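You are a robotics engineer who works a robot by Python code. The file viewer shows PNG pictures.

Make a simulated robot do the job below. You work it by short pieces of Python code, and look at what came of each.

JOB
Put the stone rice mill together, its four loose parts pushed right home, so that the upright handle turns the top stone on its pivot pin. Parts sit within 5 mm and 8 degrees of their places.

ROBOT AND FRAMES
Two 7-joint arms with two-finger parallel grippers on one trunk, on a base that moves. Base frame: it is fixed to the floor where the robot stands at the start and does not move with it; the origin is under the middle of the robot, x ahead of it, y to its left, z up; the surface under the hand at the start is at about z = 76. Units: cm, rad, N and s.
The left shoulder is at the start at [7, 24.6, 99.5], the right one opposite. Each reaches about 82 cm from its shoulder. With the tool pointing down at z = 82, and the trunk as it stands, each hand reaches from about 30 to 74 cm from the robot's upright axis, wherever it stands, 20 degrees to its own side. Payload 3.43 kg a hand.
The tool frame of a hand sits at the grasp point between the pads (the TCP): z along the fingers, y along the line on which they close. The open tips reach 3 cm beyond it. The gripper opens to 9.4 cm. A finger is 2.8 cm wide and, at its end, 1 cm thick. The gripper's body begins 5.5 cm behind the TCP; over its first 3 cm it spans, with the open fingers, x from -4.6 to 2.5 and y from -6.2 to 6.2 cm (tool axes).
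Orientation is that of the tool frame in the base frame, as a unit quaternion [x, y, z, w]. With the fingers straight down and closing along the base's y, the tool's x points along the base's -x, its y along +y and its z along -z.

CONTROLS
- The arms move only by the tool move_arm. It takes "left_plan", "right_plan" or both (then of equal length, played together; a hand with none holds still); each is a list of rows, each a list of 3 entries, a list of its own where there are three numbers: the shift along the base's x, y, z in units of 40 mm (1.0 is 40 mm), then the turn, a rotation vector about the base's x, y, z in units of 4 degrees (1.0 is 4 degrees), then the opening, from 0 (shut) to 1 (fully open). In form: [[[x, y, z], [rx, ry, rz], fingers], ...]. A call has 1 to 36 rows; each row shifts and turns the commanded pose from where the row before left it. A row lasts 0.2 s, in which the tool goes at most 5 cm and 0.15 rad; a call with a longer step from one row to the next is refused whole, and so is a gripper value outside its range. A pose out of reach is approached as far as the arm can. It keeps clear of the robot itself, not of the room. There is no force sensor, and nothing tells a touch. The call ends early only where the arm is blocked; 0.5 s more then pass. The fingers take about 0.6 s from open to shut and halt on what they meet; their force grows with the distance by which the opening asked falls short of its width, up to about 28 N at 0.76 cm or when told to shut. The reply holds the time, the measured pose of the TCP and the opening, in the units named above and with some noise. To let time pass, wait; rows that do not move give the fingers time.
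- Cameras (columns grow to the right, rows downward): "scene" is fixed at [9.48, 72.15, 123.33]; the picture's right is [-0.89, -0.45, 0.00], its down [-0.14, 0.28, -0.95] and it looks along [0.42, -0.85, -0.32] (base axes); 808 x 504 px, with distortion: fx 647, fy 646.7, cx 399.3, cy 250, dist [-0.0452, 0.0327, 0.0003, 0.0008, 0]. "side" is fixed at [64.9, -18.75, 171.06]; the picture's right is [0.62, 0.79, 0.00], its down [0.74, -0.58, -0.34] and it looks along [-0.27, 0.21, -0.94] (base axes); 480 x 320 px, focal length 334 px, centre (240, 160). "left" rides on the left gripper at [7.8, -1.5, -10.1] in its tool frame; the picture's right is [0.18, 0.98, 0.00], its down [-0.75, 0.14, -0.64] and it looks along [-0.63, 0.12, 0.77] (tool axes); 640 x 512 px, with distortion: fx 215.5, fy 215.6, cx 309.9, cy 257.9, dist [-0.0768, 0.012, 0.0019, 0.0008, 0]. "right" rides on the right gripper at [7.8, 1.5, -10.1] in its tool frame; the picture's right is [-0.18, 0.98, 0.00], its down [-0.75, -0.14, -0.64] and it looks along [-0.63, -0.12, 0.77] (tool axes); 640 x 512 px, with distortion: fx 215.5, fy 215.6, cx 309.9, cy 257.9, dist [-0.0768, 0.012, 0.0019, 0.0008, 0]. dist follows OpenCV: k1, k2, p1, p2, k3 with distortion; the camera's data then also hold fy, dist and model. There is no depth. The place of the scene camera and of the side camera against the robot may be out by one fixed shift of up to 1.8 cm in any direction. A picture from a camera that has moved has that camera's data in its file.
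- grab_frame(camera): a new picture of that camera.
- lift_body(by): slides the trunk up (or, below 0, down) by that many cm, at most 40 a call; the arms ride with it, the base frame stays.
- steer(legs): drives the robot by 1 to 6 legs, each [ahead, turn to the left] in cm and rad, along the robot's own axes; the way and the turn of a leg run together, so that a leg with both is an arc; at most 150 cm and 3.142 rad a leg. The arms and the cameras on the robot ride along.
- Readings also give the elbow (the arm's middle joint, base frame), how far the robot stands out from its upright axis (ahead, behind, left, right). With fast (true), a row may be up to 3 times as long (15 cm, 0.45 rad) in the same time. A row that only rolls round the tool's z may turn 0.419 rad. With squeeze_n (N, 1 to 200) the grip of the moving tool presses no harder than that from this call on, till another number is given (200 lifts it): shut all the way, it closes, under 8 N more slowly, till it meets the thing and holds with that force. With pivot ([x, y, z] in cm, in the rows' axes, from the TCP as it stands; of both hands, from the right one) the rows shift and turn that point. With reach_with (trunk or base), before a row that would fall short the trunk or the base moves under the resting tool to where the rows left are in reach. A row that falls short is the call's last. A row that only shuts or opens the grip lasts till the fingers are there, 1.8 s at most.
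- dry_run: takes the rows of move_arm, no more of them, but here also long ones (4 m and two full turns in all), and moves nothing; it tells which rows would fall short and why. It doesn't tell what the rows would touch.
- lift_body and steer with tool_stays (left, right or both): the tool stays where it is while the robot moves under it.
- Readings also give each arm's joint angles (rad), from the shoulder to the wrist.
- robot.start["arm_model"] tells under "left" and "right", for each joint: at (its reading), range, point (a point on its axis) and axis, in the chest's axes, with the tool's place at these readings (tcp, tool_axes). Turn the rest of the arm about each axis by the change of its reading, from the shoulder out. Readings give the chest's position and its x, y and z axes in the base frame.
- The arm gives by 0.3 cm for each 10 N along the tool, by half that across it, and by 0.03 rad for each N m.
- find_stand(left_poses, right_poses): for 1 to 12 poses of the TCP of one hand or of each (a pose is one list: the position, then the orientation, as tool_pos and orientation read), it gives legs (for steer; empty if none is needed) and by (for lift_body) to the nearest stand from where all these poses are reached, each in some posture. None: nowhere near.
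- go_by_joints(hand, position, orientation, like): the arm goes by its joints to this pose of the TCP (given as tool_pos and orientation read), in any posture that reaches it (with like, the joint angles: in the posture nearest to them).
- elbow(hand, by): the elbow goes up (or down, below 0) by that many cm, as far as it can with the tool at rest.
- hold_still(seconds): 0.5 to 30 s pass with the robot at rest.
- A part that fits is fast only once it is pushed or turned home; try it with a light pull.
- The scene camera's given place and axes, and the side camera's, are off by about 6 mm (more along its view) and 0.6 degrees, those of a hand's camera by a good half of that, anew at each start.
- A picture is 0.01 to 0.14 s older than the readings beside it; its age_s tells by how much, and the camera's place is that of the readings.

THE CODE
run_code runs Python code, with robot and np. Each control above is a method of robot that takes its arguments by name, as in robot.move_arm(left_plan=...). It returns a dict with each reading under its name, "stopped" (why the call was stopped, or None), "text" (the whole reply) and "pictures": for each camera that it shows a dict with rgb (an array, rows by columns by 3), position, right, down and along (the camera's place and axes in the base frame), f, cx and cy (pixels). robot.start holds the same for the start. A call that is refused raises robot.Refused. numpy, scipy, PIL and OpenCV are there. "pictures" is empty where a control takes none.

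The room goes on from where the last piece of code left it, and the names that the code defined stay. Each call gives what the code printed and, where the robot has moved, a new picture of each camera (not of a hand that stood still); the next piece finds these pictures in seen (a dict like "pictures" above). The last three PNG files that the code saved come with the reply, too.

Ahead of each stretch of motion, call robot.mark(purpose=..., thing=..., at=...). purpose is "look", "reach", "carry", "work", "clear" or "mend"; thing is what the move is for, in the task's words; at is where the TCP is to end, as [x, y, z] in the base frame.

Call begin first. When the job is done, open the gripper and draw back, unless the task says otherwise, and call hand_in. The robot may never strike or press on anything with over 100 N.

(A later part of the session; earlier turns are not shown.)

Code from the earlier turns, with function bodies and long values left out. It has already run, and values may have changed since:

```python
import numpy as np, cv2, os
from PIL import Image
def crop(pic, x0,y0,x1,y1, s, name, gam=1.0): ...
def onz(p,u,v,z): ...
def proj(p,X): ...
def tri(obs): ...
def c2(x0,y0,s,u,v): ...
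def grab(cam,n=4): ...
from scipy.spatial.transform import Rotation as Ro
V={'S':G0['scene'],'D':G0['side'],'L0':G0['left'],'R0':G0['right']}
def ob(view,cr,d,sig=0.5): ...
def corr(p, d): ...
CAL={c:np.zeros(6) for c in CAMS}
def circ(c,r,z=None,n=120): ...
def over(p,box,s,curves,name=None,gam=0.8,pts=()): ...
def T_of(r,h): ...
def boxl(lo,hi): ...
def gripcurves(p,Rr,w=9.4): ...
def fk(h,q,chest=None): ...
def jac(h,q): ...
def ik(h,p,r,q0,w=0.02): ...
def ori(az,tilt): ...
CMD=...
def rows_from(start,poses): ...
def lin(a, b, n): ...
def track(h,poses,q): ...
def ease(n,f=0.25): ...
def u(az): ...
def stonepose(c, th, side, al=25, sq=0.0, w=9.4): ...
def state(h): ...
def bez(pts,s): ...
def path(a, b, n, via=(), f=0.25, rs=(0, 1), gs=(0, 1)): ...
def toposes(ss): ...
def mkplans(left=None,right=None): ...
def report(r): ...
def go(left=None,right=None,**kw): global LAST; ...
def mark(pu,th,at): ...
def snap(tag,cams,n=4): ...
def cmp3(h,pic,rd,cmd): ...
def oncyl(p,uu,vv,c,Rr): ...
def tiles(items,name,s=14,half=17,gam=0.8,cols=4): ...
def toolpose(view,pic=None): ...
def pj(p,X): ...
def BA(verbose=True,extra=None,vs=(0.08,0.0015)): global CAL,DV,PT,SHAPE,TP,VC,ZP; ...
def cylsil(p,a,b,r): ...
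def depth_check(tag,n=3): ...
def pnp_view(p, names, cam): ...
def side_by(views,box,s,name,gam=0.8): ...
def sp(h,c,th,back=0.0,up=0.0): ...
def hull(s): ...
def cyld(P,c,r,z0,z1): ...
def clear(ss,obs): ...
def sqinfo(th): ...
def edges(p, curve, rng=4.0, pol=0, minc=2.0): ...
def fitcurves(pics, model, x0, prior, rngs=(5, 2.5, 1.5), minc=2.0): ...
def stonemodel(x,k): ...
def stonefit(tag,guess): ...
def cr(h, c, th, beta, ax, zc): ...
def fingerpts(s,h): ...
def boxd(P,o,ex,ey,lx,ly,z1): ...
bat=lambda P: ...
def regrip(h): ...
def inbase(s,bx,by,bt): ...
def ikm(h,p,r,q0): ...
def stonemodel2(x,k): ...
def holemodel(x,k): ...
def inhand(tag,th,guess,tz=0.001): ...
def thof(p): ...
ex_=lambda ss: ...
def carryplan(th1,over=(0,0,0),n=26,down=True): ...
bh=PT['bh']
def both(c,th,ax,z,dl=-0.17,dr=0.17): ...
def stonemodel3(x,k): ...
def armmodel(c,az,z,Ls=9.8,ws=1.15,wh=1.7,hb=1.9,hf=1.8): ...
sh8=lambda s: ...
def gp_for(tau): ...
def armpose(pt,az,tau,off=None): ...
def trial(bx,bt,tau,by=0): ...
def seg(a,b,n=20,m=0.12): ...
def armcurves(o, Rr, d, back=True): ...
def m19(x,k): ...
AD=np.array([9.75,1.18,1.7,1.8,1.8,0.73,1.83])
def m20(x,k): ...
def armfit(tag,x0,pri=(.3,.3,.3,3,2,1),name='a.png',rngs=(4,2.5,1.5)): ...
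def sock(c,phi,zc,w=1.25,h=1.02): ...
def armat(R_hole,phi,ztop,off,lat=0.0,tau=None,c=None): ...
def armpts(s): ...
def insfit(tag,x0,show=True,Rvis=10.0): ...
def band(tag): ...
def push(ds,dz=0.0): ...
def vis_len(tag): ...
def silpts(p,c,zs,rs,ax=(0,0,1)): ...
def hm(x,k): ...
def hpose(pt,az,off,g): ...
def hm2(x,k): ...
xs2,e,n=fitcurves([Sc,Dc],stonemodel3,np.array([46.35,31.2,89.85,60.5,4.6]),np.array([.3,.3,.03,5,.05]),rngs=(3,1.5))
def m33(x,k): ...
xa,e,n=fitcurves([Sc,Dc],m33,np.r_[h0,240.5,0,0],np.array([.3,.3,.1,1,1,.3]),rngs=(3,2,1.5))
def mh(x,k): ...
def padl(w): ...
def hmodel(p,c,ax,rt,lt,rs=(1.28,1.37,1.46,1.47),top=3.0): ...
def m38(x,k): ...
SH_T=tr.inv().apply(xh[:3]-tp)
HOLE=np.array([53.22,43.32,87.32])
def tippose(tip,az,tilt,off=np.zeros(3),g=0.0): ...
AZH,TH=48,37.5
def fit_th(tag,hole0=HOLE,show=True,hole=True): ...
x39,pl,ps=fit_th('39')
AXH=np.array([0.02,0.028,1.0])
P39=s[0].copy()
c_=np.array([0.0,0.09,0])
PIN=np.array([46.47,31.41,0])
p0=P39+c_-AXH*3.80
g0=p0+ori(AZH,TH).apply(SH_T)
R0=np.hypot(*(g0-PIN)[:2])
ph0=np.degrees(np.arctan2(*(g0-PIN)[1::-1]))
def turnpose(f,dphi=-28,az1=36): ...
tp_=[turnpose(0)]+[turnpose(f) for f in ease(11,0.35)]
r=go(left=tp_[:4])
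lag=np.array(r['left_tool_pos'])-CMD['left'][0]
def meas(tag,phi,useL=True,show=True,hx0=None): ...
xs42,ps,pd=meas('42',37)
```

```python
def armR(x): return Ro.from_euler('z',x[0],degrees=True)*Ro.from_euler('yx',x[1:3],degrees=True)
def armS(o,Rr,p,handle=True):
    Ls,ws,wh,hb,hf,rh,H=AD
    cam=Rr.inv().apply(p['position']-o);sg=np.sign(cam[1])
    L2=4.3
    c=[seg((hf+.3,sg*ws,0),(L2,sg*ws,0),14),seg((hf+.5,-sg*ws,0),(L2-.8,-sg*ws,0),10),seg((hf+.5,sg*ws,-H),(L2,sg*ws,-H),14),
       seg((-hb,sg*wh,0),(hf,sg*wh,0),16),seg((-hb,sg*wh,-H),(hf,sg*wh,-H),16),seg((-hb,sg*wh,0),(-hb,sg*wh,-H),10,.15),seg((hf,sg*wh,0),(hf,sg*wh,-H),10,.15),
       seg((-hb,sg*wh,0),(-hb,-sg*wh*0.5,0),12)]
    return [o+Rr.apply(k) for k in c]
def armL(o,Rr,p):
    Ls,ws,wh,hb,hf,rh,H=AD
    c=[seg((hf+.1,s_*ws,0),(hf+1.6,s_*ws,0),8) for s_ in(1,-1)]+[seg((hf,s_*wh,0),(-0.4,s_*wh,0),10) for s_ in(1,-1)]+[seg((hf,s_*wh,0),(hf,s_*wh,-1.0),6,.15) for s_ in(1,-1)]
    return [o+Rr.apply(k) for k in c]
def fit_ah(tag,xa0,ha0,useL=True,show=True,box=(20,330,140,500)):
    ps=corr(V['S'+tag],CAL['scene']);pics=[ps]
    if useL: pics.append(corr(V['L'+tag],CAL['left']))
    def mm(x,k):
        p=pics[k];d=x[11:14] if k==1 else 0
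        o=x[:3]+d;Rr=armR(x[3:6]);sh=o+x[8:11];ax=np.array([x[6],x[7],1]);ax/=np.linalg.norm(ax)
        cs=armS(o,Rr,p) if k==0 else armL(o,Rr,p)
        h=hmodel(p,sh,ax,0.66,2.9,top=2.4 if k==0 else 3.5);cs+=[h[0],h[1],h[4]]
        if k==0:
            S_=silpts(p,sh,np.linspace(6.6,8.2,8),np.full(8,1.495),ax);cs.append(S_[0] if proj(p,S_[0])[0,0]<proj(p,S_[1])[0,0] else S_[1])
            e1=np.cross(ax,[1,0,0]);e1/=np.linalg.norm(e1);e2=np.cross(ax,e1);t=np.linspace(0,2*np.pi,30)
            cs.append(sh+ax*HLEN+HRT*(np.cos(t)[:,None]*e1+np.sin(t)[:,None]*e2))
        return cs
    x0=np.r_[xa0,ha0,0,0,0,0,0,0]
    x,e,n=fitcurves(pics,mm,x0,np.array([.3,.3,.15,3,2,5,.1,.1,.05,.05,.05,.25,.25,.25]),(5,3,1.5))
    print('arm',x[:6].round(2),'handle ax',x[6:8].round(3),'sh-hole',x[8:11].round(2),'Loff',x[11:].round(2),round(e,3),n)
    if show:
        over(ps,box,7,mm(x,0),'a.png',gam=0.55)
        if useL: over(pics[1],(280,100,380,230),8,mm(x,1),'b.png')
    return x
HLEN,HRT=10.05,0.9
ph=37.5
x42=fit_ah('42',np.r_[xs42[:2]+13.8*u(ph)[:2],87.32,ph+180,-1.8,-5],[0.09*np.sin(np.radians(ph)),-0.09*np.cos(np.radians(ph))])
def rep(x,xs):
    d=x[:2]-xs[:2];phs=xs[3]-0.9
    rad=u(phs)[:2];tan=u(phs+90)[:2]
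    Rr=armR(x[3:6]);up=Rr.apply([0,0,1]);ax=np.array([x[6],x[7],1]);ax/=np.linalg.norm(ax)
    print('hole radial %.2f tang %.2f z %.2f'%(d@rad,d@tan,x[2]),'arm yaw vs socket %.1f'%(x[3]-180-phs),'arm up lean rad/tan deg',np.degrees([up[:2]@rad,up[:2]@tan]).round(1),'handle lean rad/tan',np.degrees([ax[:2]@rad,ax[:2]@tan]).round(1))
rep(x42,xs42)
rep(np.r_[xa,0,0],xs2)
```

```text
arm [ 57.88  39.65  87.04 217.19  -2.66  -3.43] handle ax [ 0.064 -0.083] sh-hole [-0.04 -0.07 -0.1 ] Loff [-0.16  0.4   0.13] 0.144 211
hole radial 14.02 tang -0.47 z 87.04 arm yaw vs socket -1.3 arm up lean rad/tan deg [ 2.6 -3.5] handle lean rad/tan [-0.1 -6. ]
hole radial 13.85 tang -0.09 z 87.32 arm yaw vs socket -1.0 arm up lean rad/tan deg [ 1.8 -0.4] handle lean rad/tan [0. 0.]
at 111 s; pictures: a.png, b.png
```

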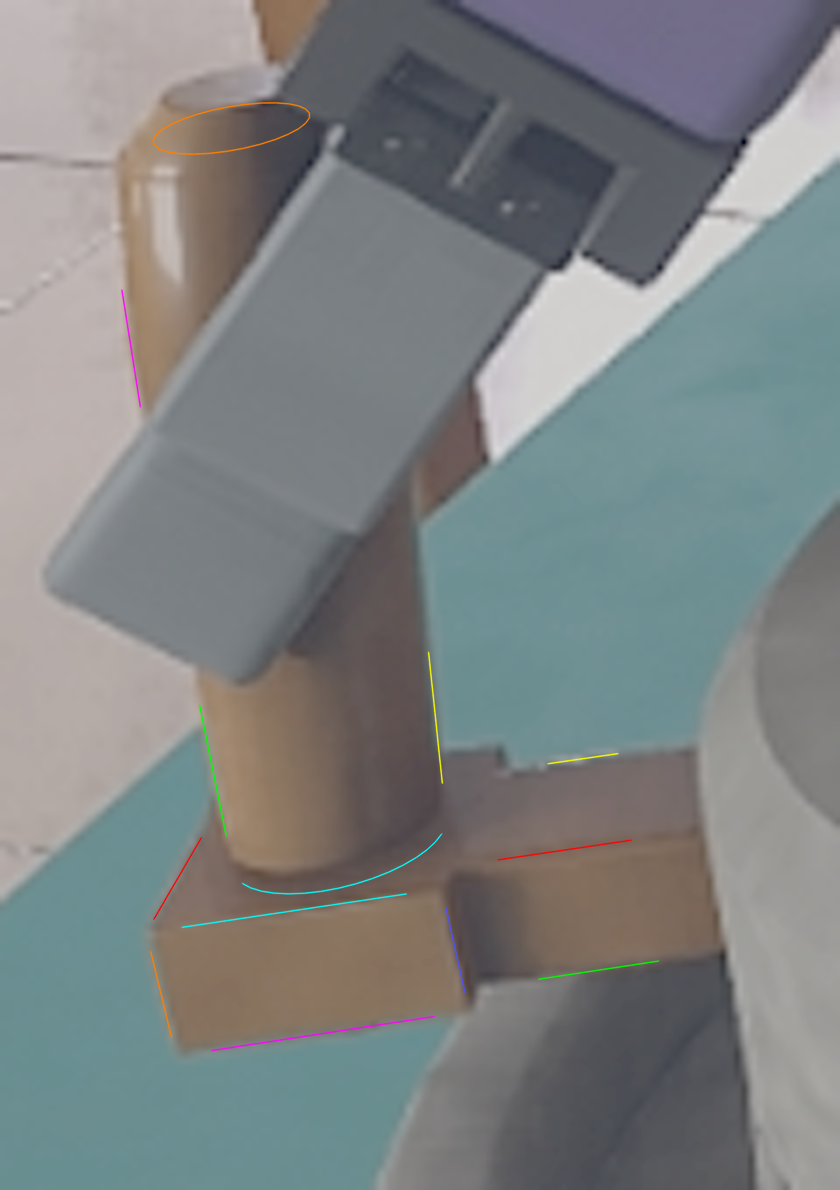

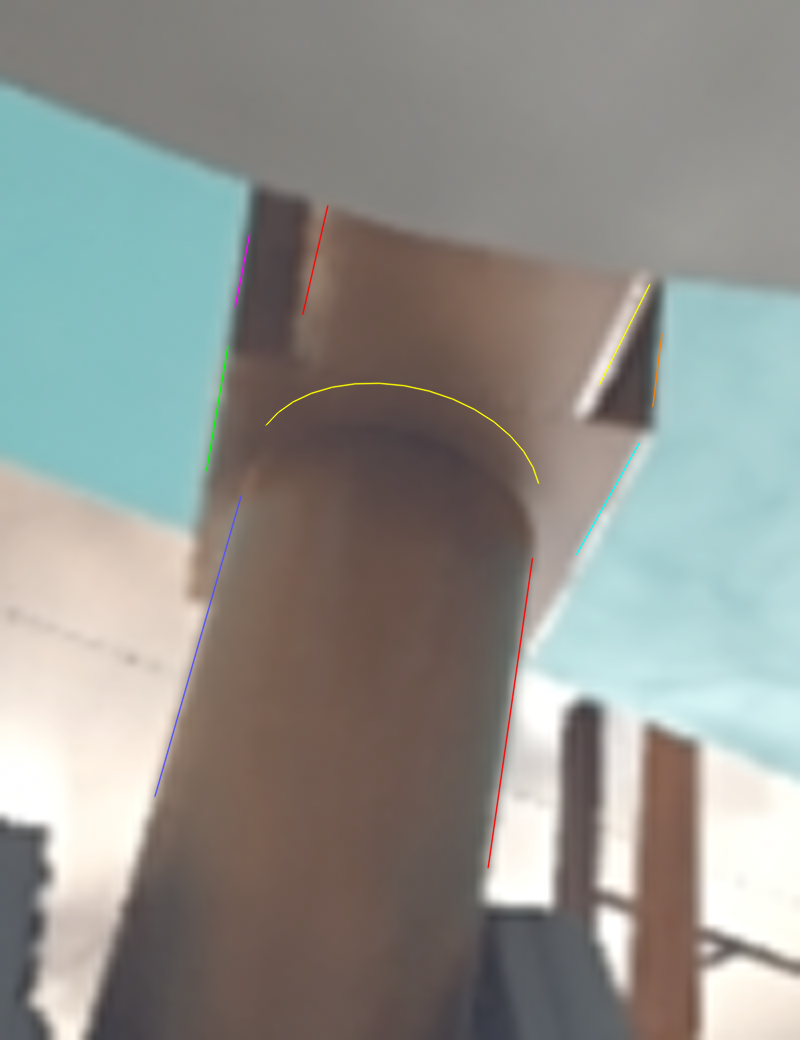

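```python
def fit_ah2(tag,x0,useL=True,show=True,box=(20,330,140,500),lbox=(280,100,380,230),useD=False,pr=None,rngs=(3,2,1.5),full=False):
    ps=corr(V['S'+tag],CAL['scene']);pics=[ps];kinds=['S']
    if useL: pics.append(corr(V['L'+tag],CAL['left']));kinds.append('L')
    if useD: pics.append(corr(V['D'+tag],CAL['side']));kinds.append('D')
    def mm(x,k):
        p=pics[k];kd=kinds[k];d=x[11:14] if kd=='L' else 0
        o=x[:3]+d;Rr=armR(x[3:6]);sh=o+x[8:11];ax=np.array([x[6],x[7],1]);ax/=np.linalg.norm(ax)
        cs=armL(o,Rr,p)+[o+Rr.apply(seg((1.8,s_*1.25,0),(1.8,s_*1.7,0),5,.15)) for s_ in(1,-1)] if kd=='L' else armS(o,Rr,p)
        h=hmodel(p,sh,ax,0.66,2.9,top=7.5 if full else (2.4 if kd=='S' else 3.5));cs+=[h[0],h[1],h[4]]
        if kd!='L':
            S_=silpts(p,sh,np.linspace(6.6,8.2,8),np.full(8,1.495),ax);cs.append(S_[0] if proj(p,S_[0])[0,0]<proj(p,S_[1])[0,0] else S_[1])
            e1=np.cross(ax,[1,0,0]);e1/=np.linalg.norm(e1);e2=np.cross(ax,e1);t=np.linspace(0,2*np.pi,30)
            cs.append(sh+ax*HLEN+HRT*(np.cos(t)[:,None]*e1+np.sin(t)[:,None]*e2))
        return cs
    if pr is None: pr=np.array([.3,.3,.15,3,2,5,.1,.1,.08,.08,.3,.2,.2,.2])
    x,e,n=fitcurves(pics,mm,np.array(x0,float),pr,rngs)
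    print('arm',x[:6].round(2),'handle ax',x[6:8].round(3),'sh-hole',x[8:11].round(2),'Loff',x[11:].round(2),round(e,3),n)
    if show:
        over(ps,box,7,mm(x,0),'a.png',gam=0.55)
        if useL: over(pics[1],lbox,8,mm(x,1),'b.png')
    fit_ah2.mm=mm;fit_ah2.pics=pics
    return x
# top of the handle, from the picture in which it hung free
ps39=corr(V['S39'],CAL['scene']);ax39=np.array([x39[3],x39[4],1]);ax39/=np.linalg.norm(ax39)
def mtop(x,k):
    e1=np.cross(ax39,[1,0,0]);e1/=np.linalg.norm(e1);e2=np.cross(ax39,e1);t=np.linspace(0,2*np.pi,30)
    return [x39[:3]+x39[11:14]+ax39*x[0]+x[2]*u(55)+x[1]*(np.cos(t)[:,None]*e1+np.sin(t)[:,None]*e2)]
xt,e,n=fitcurves([ps39],mtop,np.array([10.05,0.85,0]),np.array([.3,.2,.1]),(3,2,1.5));print(xt,e,n)
HLEN,HRT=xt[:2]
x0=x42.copy();x0[2]=87.15;x0[8:11]=[0,0,0.2];x0[11:14]=[-0.05,0.3,0.2]
x42b=fit_ah2('42',x0);rep(x42b,xs42)
```

```text
[10.19   0.792  0.004] 0.10508436426369983 31
arm [ 57.66  39.78  87.18 216.57  -3.49  -4.47] handle ax [ 0.067 -0.089] sh-hole [-0.05 -0.07  0.26] Loff [0.01 0.17 0.09] 0.158 234
hole radial 13.94 tang -0.23 z 87.18 arm yaw vs socket -2.0 arm up lean rad/tan deg [ 3.3 -4.6] handle lean rad/tan [-0.2 -6.4]
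at 111 s; pictures: a.png, b.png
```

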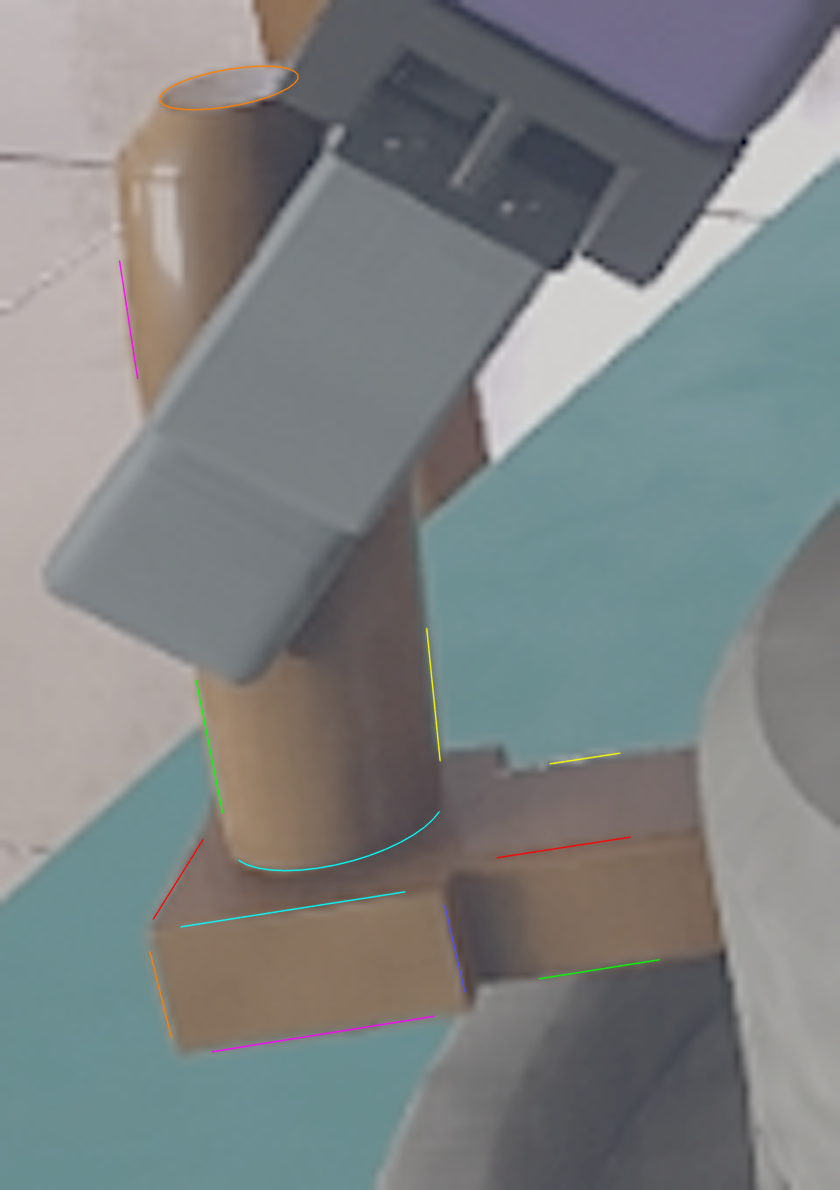

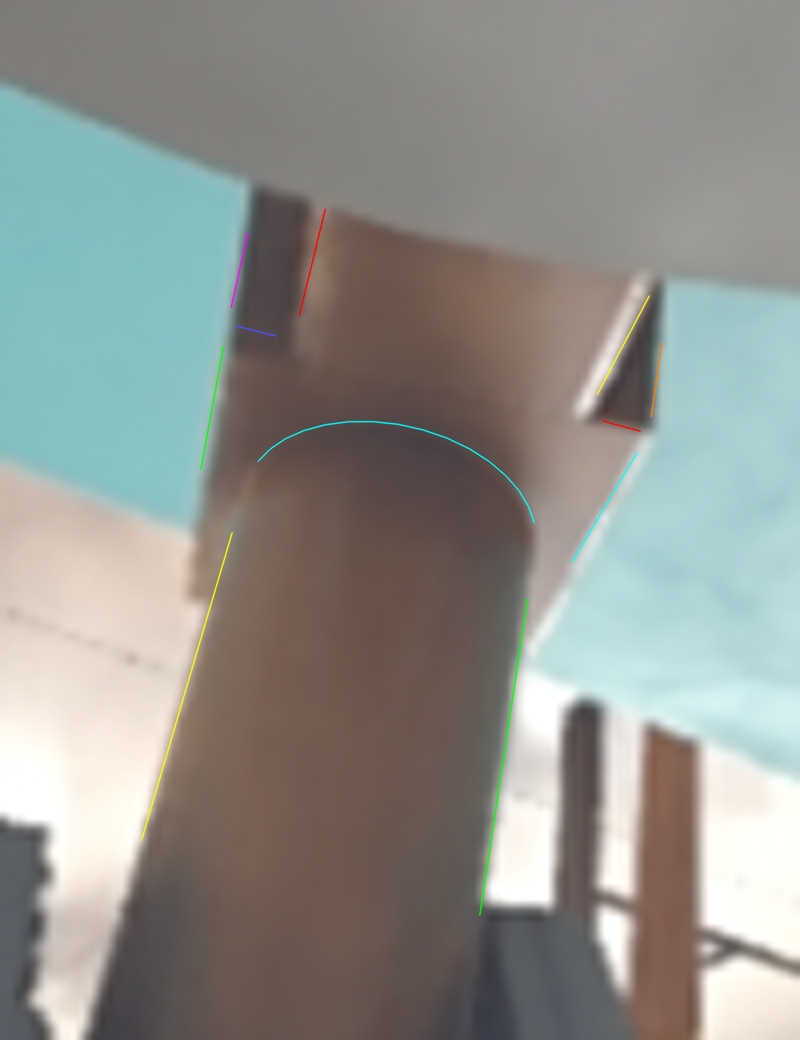

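```python
s=state('left')
dd=0.95*u(36.8+90)+0.25*u(36.8)
pe=s[0]+dd+[0,0,-0.33]
mark('work','upright handle',pe)
go(left=[(s[0]+dd*a+[0,0,-0.33*b],s[1],s[2],0.0) for a,b in((0.3,0),(0.7,0.1),(1.0,0.5),(1.0,1.0))])
snap('43',['left','scene','side'],5)
cmp3('left',V['L43'],LAST,CMD['left'][0])
xs43,_,_=meas('43',39.4)
x0=x42b.copy();x0[3:8]=[218,-2.5,0,0.03,0.02];x0[8:11]=[0,0,0.05];x0[11:]=0
x43=fit_ah2('43',x0,rngs=(5,3,2,1.5));rep(x43,xs43)
```

```text
t 112.4 stopped None chest [0.01, -0.06, 99.64]
left [57.12 39.16 93.89] err [-0.08 -0.25  0.36] rot [ 0.25 -0.47 -0.04] w 3.42 q [2.765, 0.747, 0.291, 1.847, -1.253, -1.143, 1.703] elb [17.94, 43.33, 118.72]
right [ 37.84 -28.01  97.87] err [-0.16 -0.01 -0.13] rot [ 0.28  0.   -0.2 ] w 9.42 q [2.738, 1.412, 0.789, 2.04, -0.161, -1.958, 2.71] elb [11.45, -52.72, 104.97]
left read-cmd [-0.08 -0.25  0.36] cam-cmd [-0.24 -0.23  0.38] fk-cmd [-0.   -0.14  0.48] fkrot [-0.04  0.03  0.05]
stone [46.61 31.28 89.85 39.25  4.6 ] 0.122 804 off bed [ 0.15 -0.13]
arm [ 57.96  39.61  86.91 217.69  -2.71  -2.62] handle ax [ 0.041 -0.036] sh-hole [-0.44  0.21  0.48] Loff [-0.24  0.11  0.12] 0.158 230
hole radial 14.07 tang -0.50 z 86.91 arm yaw vs socket -0.7 arm up lean rad/tan deg [ 2.7 -2.6] handle lean rad/tan [ 0.6 -3.1]
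at 112 s; pictures: scene, left, side, a.png, b.png
```

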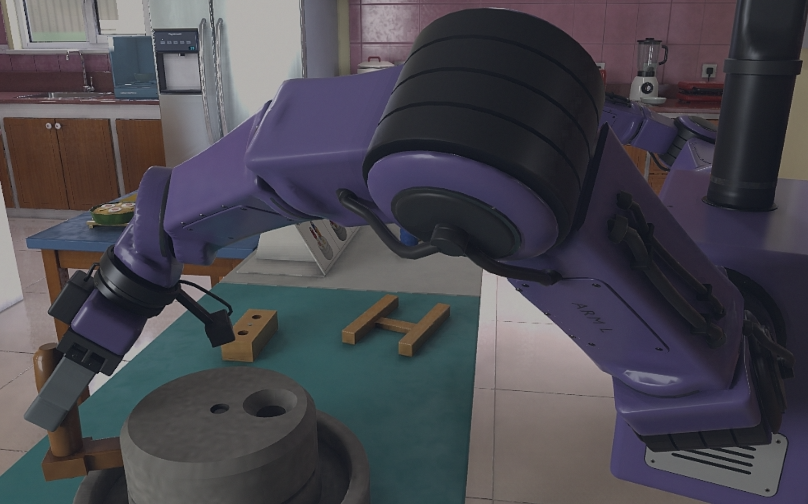

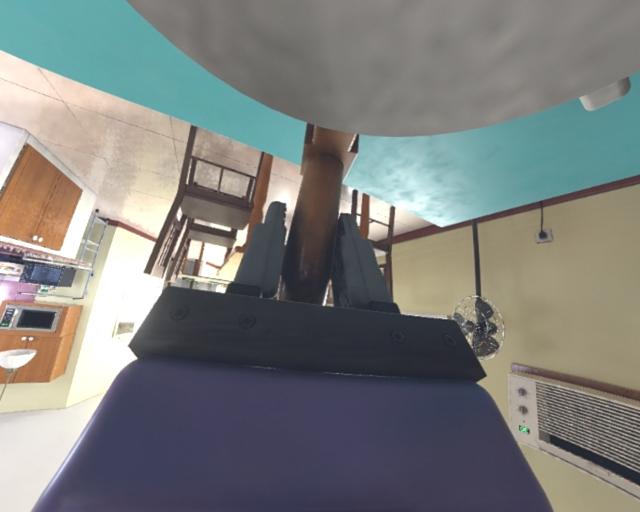

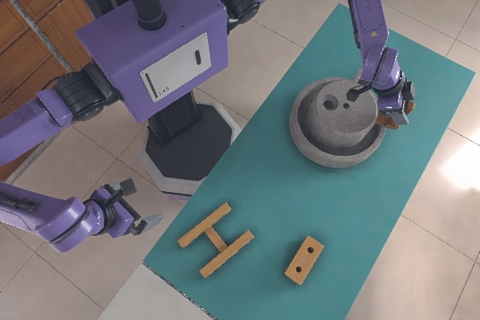

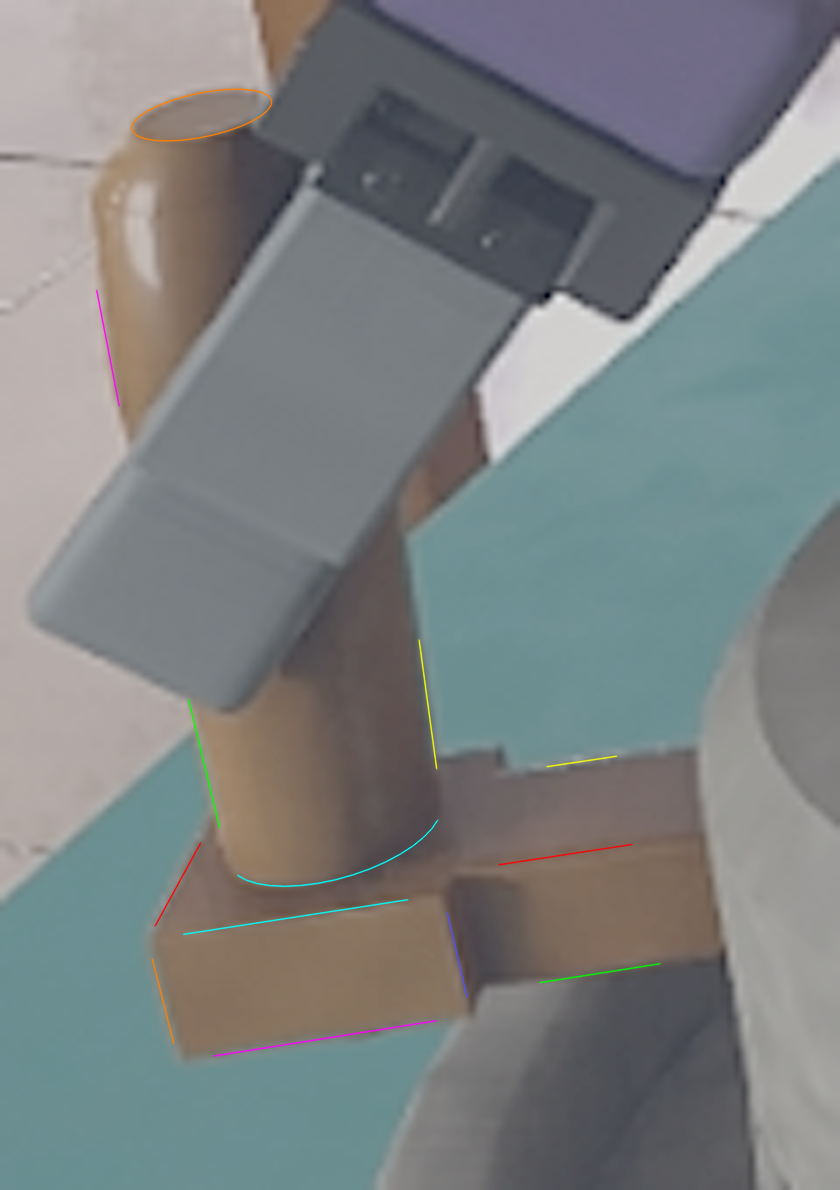

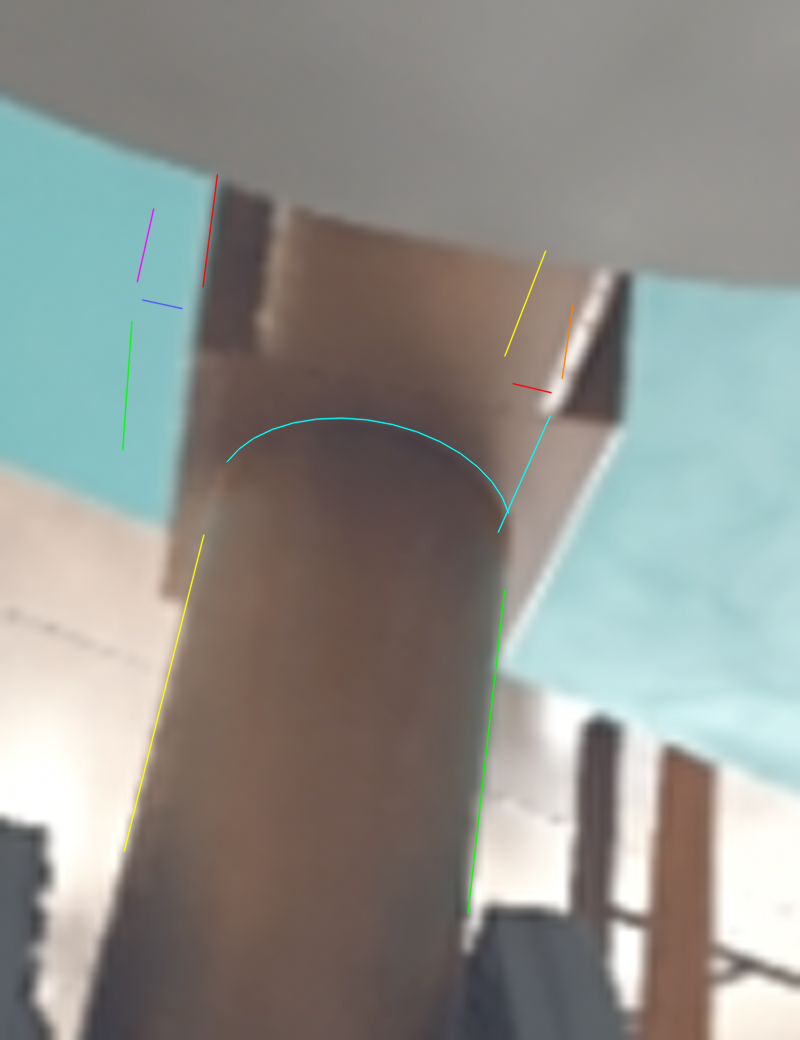

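```python
x0=x42b.copy();x0[:3]=[57.58,39.83,87.18];x0[3:8]=[217.5,-2.7,-1,0.035,-0.025];x0[8:11]=[0,0,0.15];x0[11:]=[-0.25,0.1,0.1]
x43=fit_ah2('43',x0,rngs=(3,2,1.5),pr=np.array([.15,.15,.1,3,2,5,.1,.1,.04,.04,.3,.15,.15,.15]));rep(x43,xs43)
side_by(['S42','S43'],(30,420,140,490),7,'c.png',0.55)
```

```text
arm [ 57.64  39.8   87.16 216.67  -3.25  -2.  ] handle ax [ 0.046 -0.038] sh-hole [-0.04 -0.03  0.17] Loff [-0.22  0.27  0.06] 0.168 252
hole radial 13.93 tang -0.16 z 87.16 arm yaw vs socket -1.7 arm up lean rad/tan deg [ 3.2 -2.1] handle lean rad/tan [ 0.7 -3.3]
at 112 s; pictures: a.png, b.png, c.png
```

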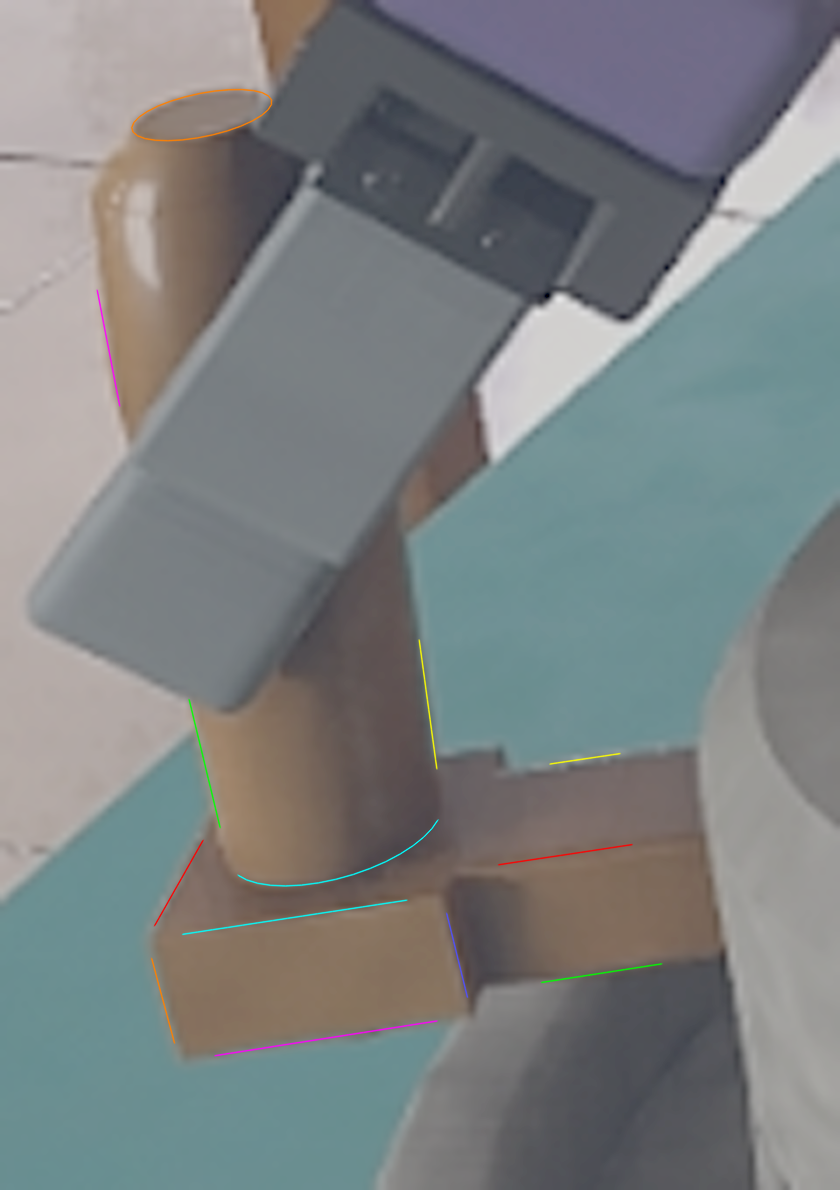

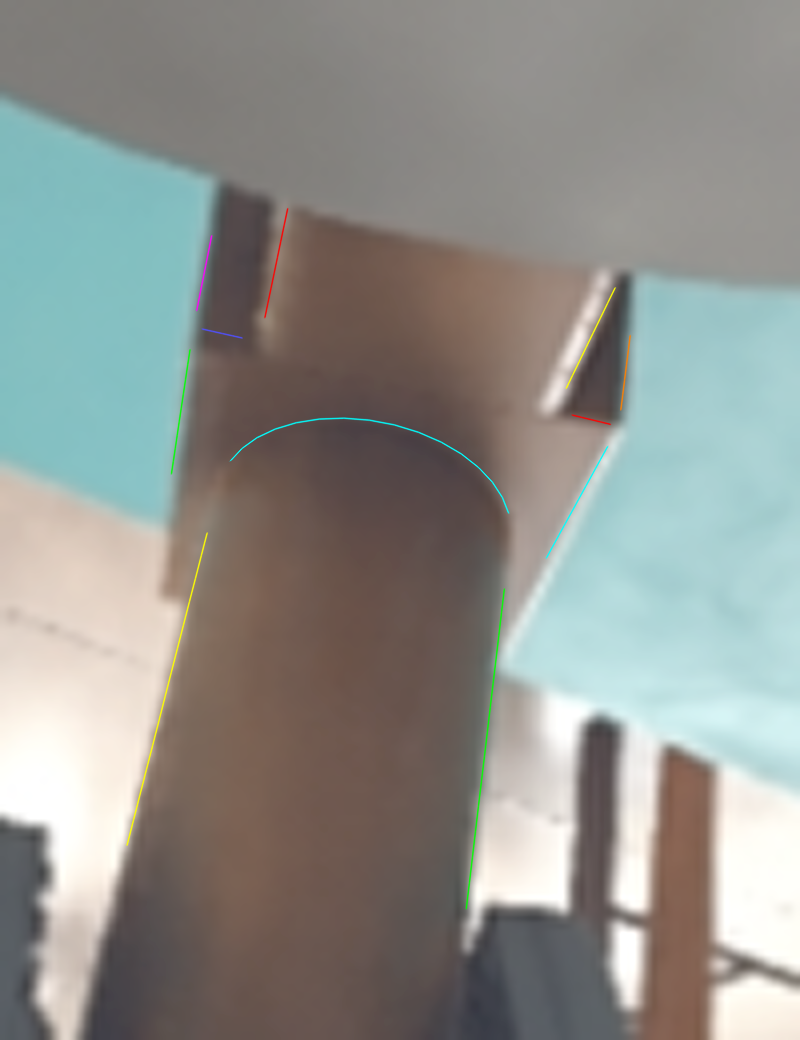

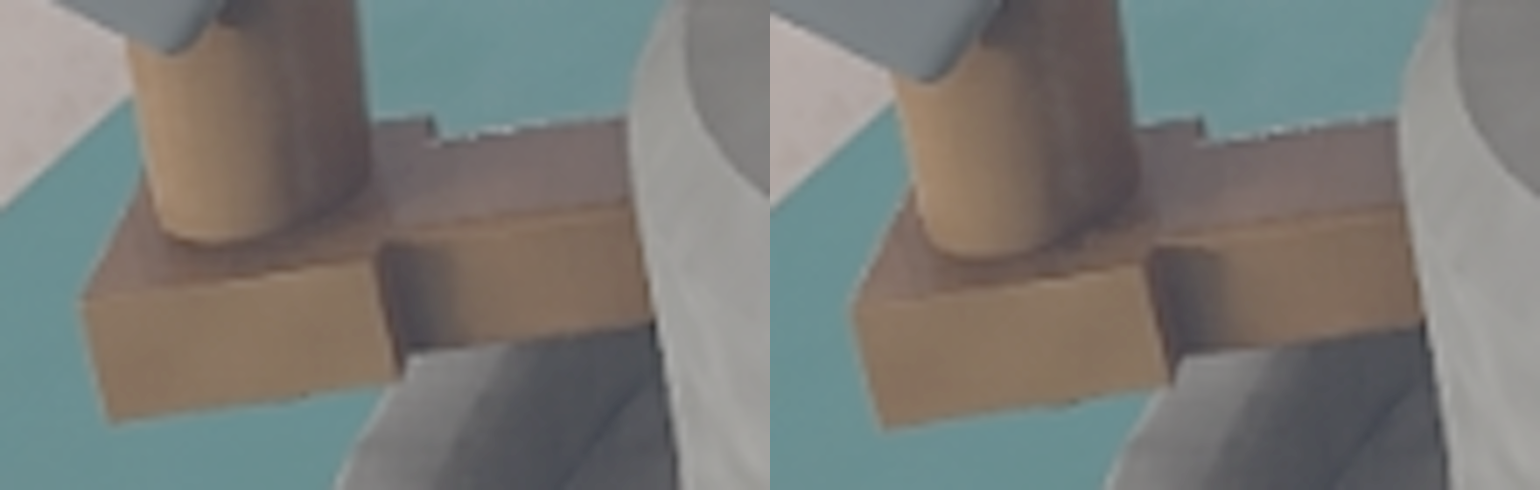

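```python
s=state('left')
p1=s[0]+[-0.02,-0.1,0.32]
zt=ori(s[1],s[2]).apply([0,0,1])
endp=(np.array([45.0,32.0,110.0]),30,18,1.0)
a=(p1,s[1],s[2],0.75)
back=path(a,endp,10,via=[p1-zt*8],f=0.3,rs=(0.35,1),gs=(0,0.6))
rel=[(p1,s[1],s[2],0.0),(p1,s[1],s[2],0.75)]
hc=x43[:2]+[0.25,-0.2]
for q in back: print(q[0].round(1),round(cyld(np.vstack([fingerpts(q,'left'),hull(q)]),hc,1.6,87,97.6),2),round(cyld(hull(q),[46.6,31.3],9,80,89.9),1))
d_=robot.dry_run(**mkplans(left=rel+back));print(d_['text'])
if 'every row is in reach' in d_['text']:
    mark('clear','upright handle',endp[0])
    go(left=rel+back)
    snap('44',['left','scene','side'],6)
    crop(V['S44'],0,320,400,504,3,'a.png',0.6)
    crop(V['D44'],270,50,440,190,6,'b.png',0.9)
```

```text
[56.9 39.1 94.3] 1.79 4.8
[56.1 38.6 95.5] 1.93 4.8
[54.8 37.7 97.4] 2.14 5.1
[53.1 36.6 99.8] 3.14 6.7
[ 51.4  35.6 102.1] 5.48 8.9
[ 49.6  34.5 104.4] 8.24 11.2
[ 47.8  33.5 106.6] 11.11 13.4
[ 46.2  32.7 108.5] 13.58 15.3
[ 45.3  32.2 109.6] 15.04 16.4
[ 45.  32. 110.] 15.53 16.8
every row is in reach
t 115.4 stopped None chest [0.02, 0.0, 99.55]
left [ 44.89  32.08 109.94] err [-0.11  0.08 -0.06] rot [-0.   -0.22  0.02] w 9.4 q [2.962, 0.906, 0.723, 1.791, -0.398, -2.058, 1.792] elb [12.82, 46.11, 118.16]
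right [ 37.92 -27.92  97.81] err [-0.08  0.08 -0.19] rot [ 0.17  0.05 -0.11] w 9.42 q [2.738, 1.412, 0.789, 2.04, -0.161, -1.958, 2.71] elb [11.45, -52.72, 104.97]
at 115 s; pictures: scene, left, side, a.png, b.png
```

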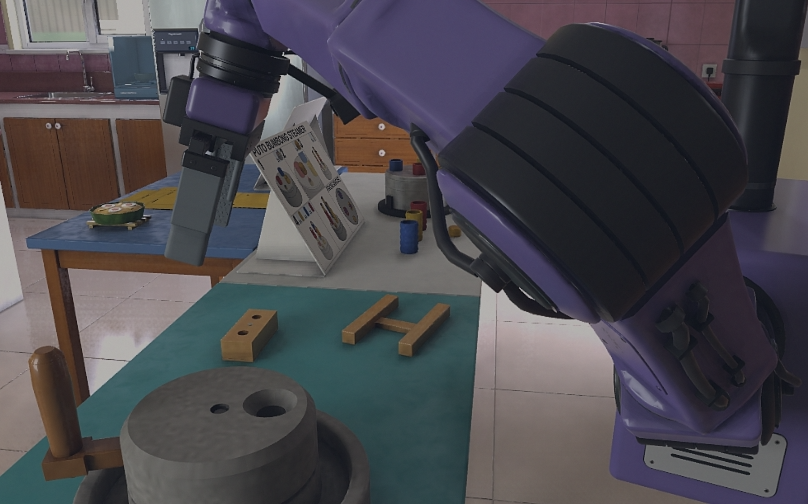

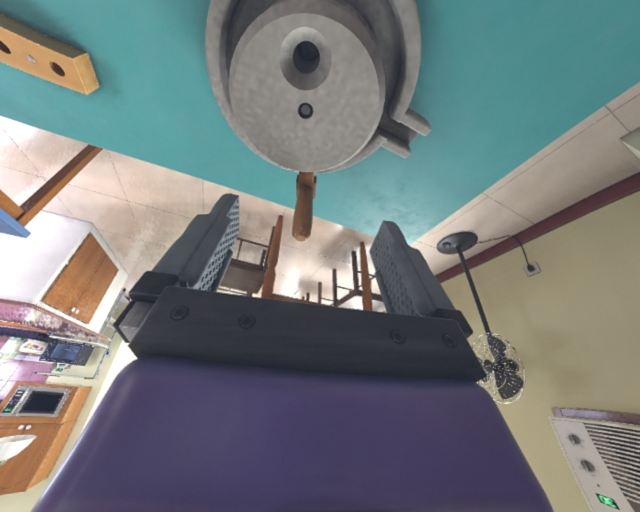

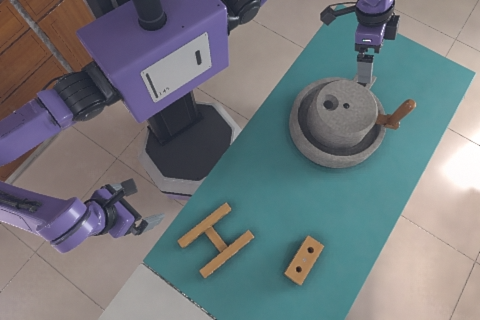

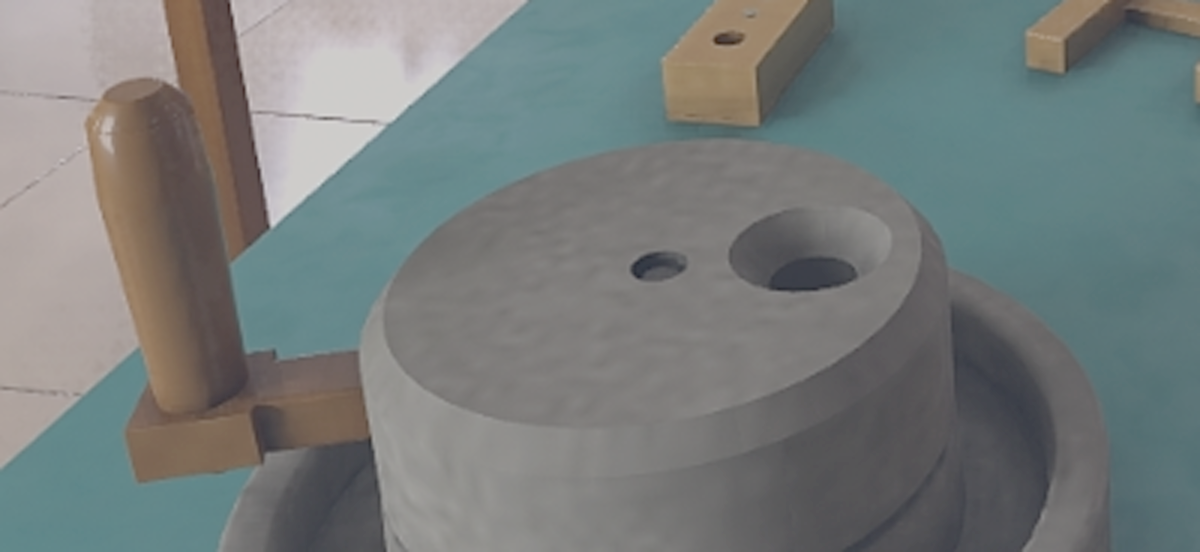

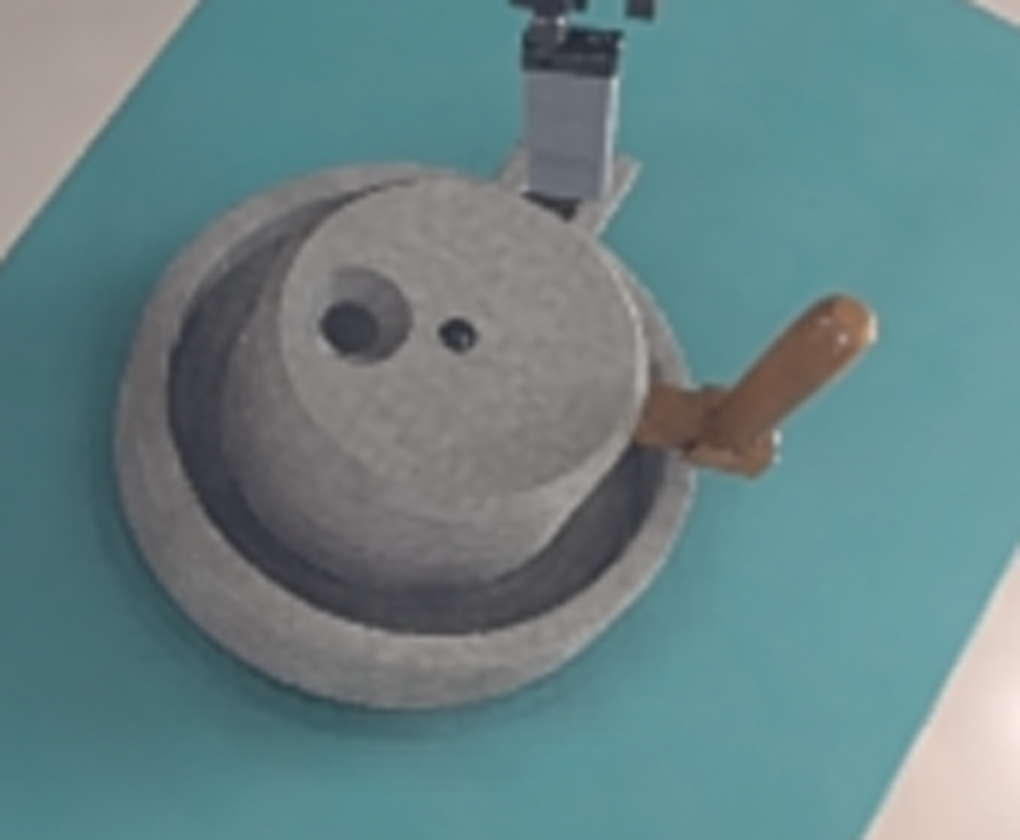

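```python
xs44,ps,pd=meas('44',39.3)
x0=x43.copy();x0[:3]=[57.6,39.8,87.25];x0[3:8]=[217.5,-2.2,0,0.035,0.01];x0[8:11]=[0,0,0.08];x0[11:]=0
x44=fit_ah2('44',x0,useL=False,useD=True,full=True,rngs=(4,2.5,1.5),pr=np.array([.15,.15,.1,3,2,5,.1,.1,.04,.04,.3,.15,.15,.15]));rep(x44,xs44)
over(fit_ah2.pics[1],(365,90,425,140),14,fit_ah2.mm(x44,1),'b.png')
# pin top
pl=corr(V['L44'],CAL['left'])
ims=[cv2.resize(V[v]['rgb'][395:423,203:240],None,fx=12,fy=12,interpolation=cv2.INTER_CUBIC) for v in('S34','S41','S44')]
ims.append(cv2.resize(V['L44']['rgb'][96:124,288:325],None,fx=12,fy=12,interpolation=cv2.INTER_CUBIC))
im=np.vstack([np.hstack(ims[:2]),np.hstack(ims[2:])])
Image.fromarray((255*(im/255.).clip(0,1)**0.55).astype(np.uint8)).save('c.png')
```

```text
stone [46.62 31.27 89.84 39.2   4.6 ] 0.132 841 off bed [ 0.15 -0.14]
arm [ 57.43  39.92  87.33 219.55  -1.41  -3.06] handle ax [0.029 0.015] sh-hole [-0.01  0.    0.04] Loff [0. 0. 0.] 0.17 292
hole radial 13.85 tang 0.09 z 87.33 arm yaw vs socket 1.2 arm up lean rad/tan deg [ 1.5 -3. ] handle lean rad/tan [ 1.9 -0.4]
at 115 s; pictures: a.png, b.png, c.png
```

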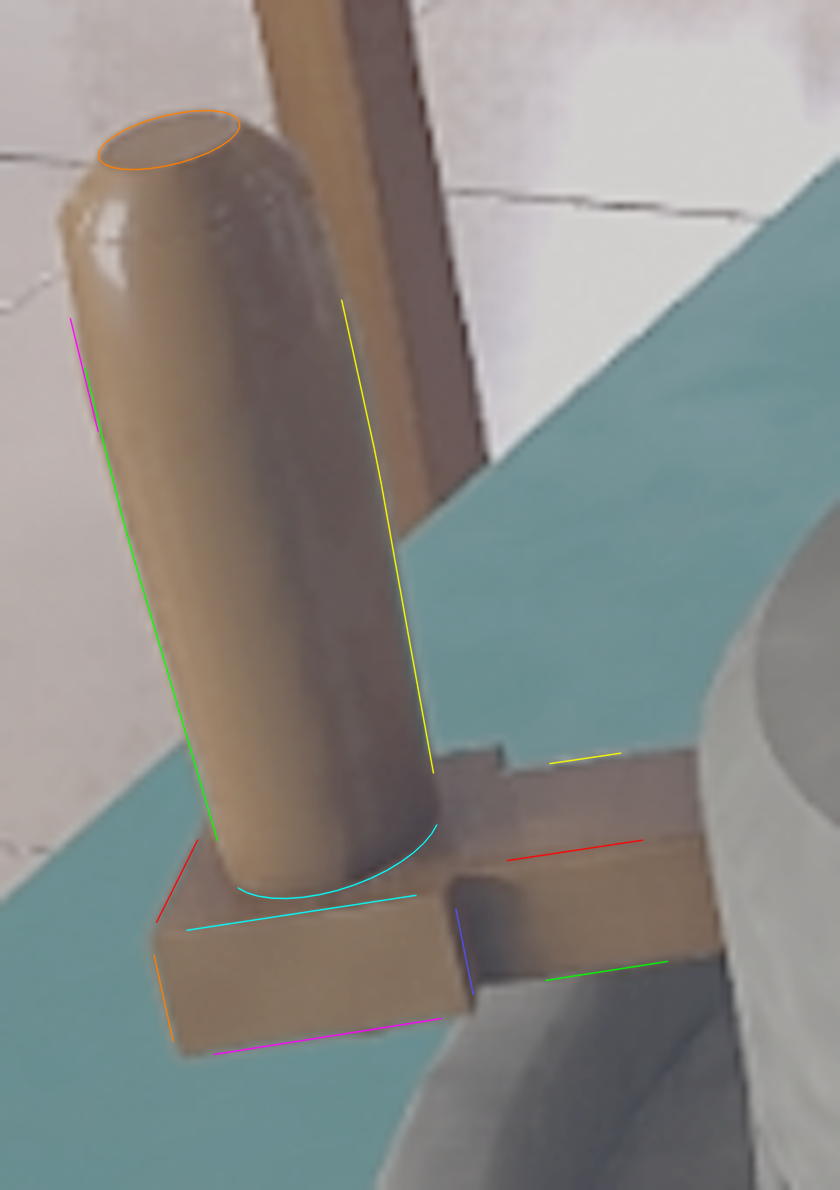

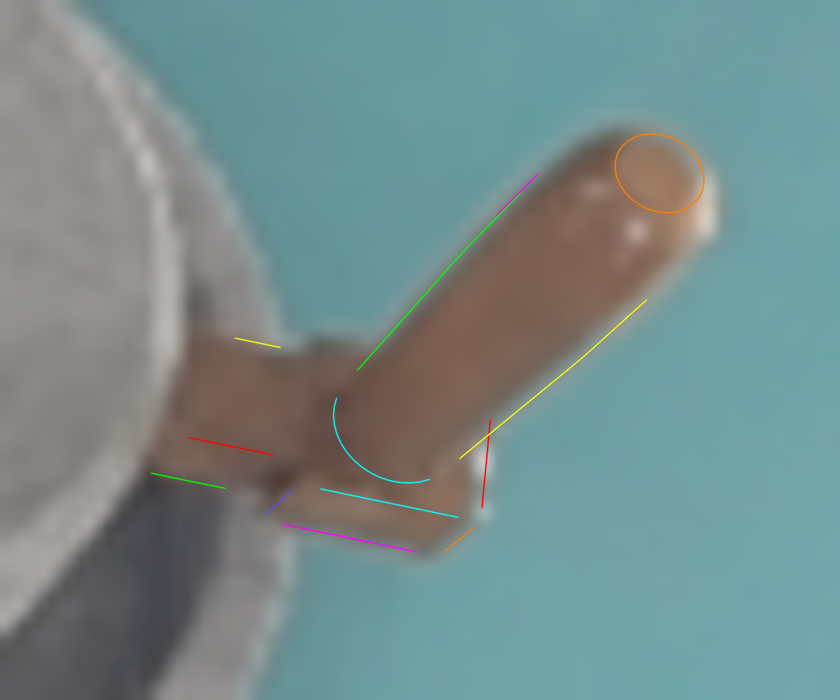

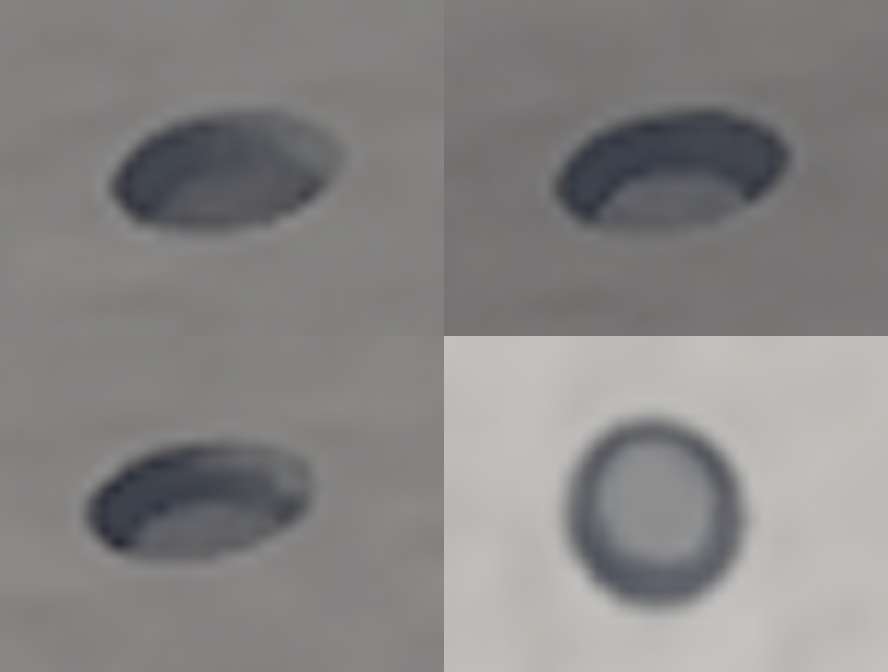

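Request:
hand_in()

```text
Handed in.
```

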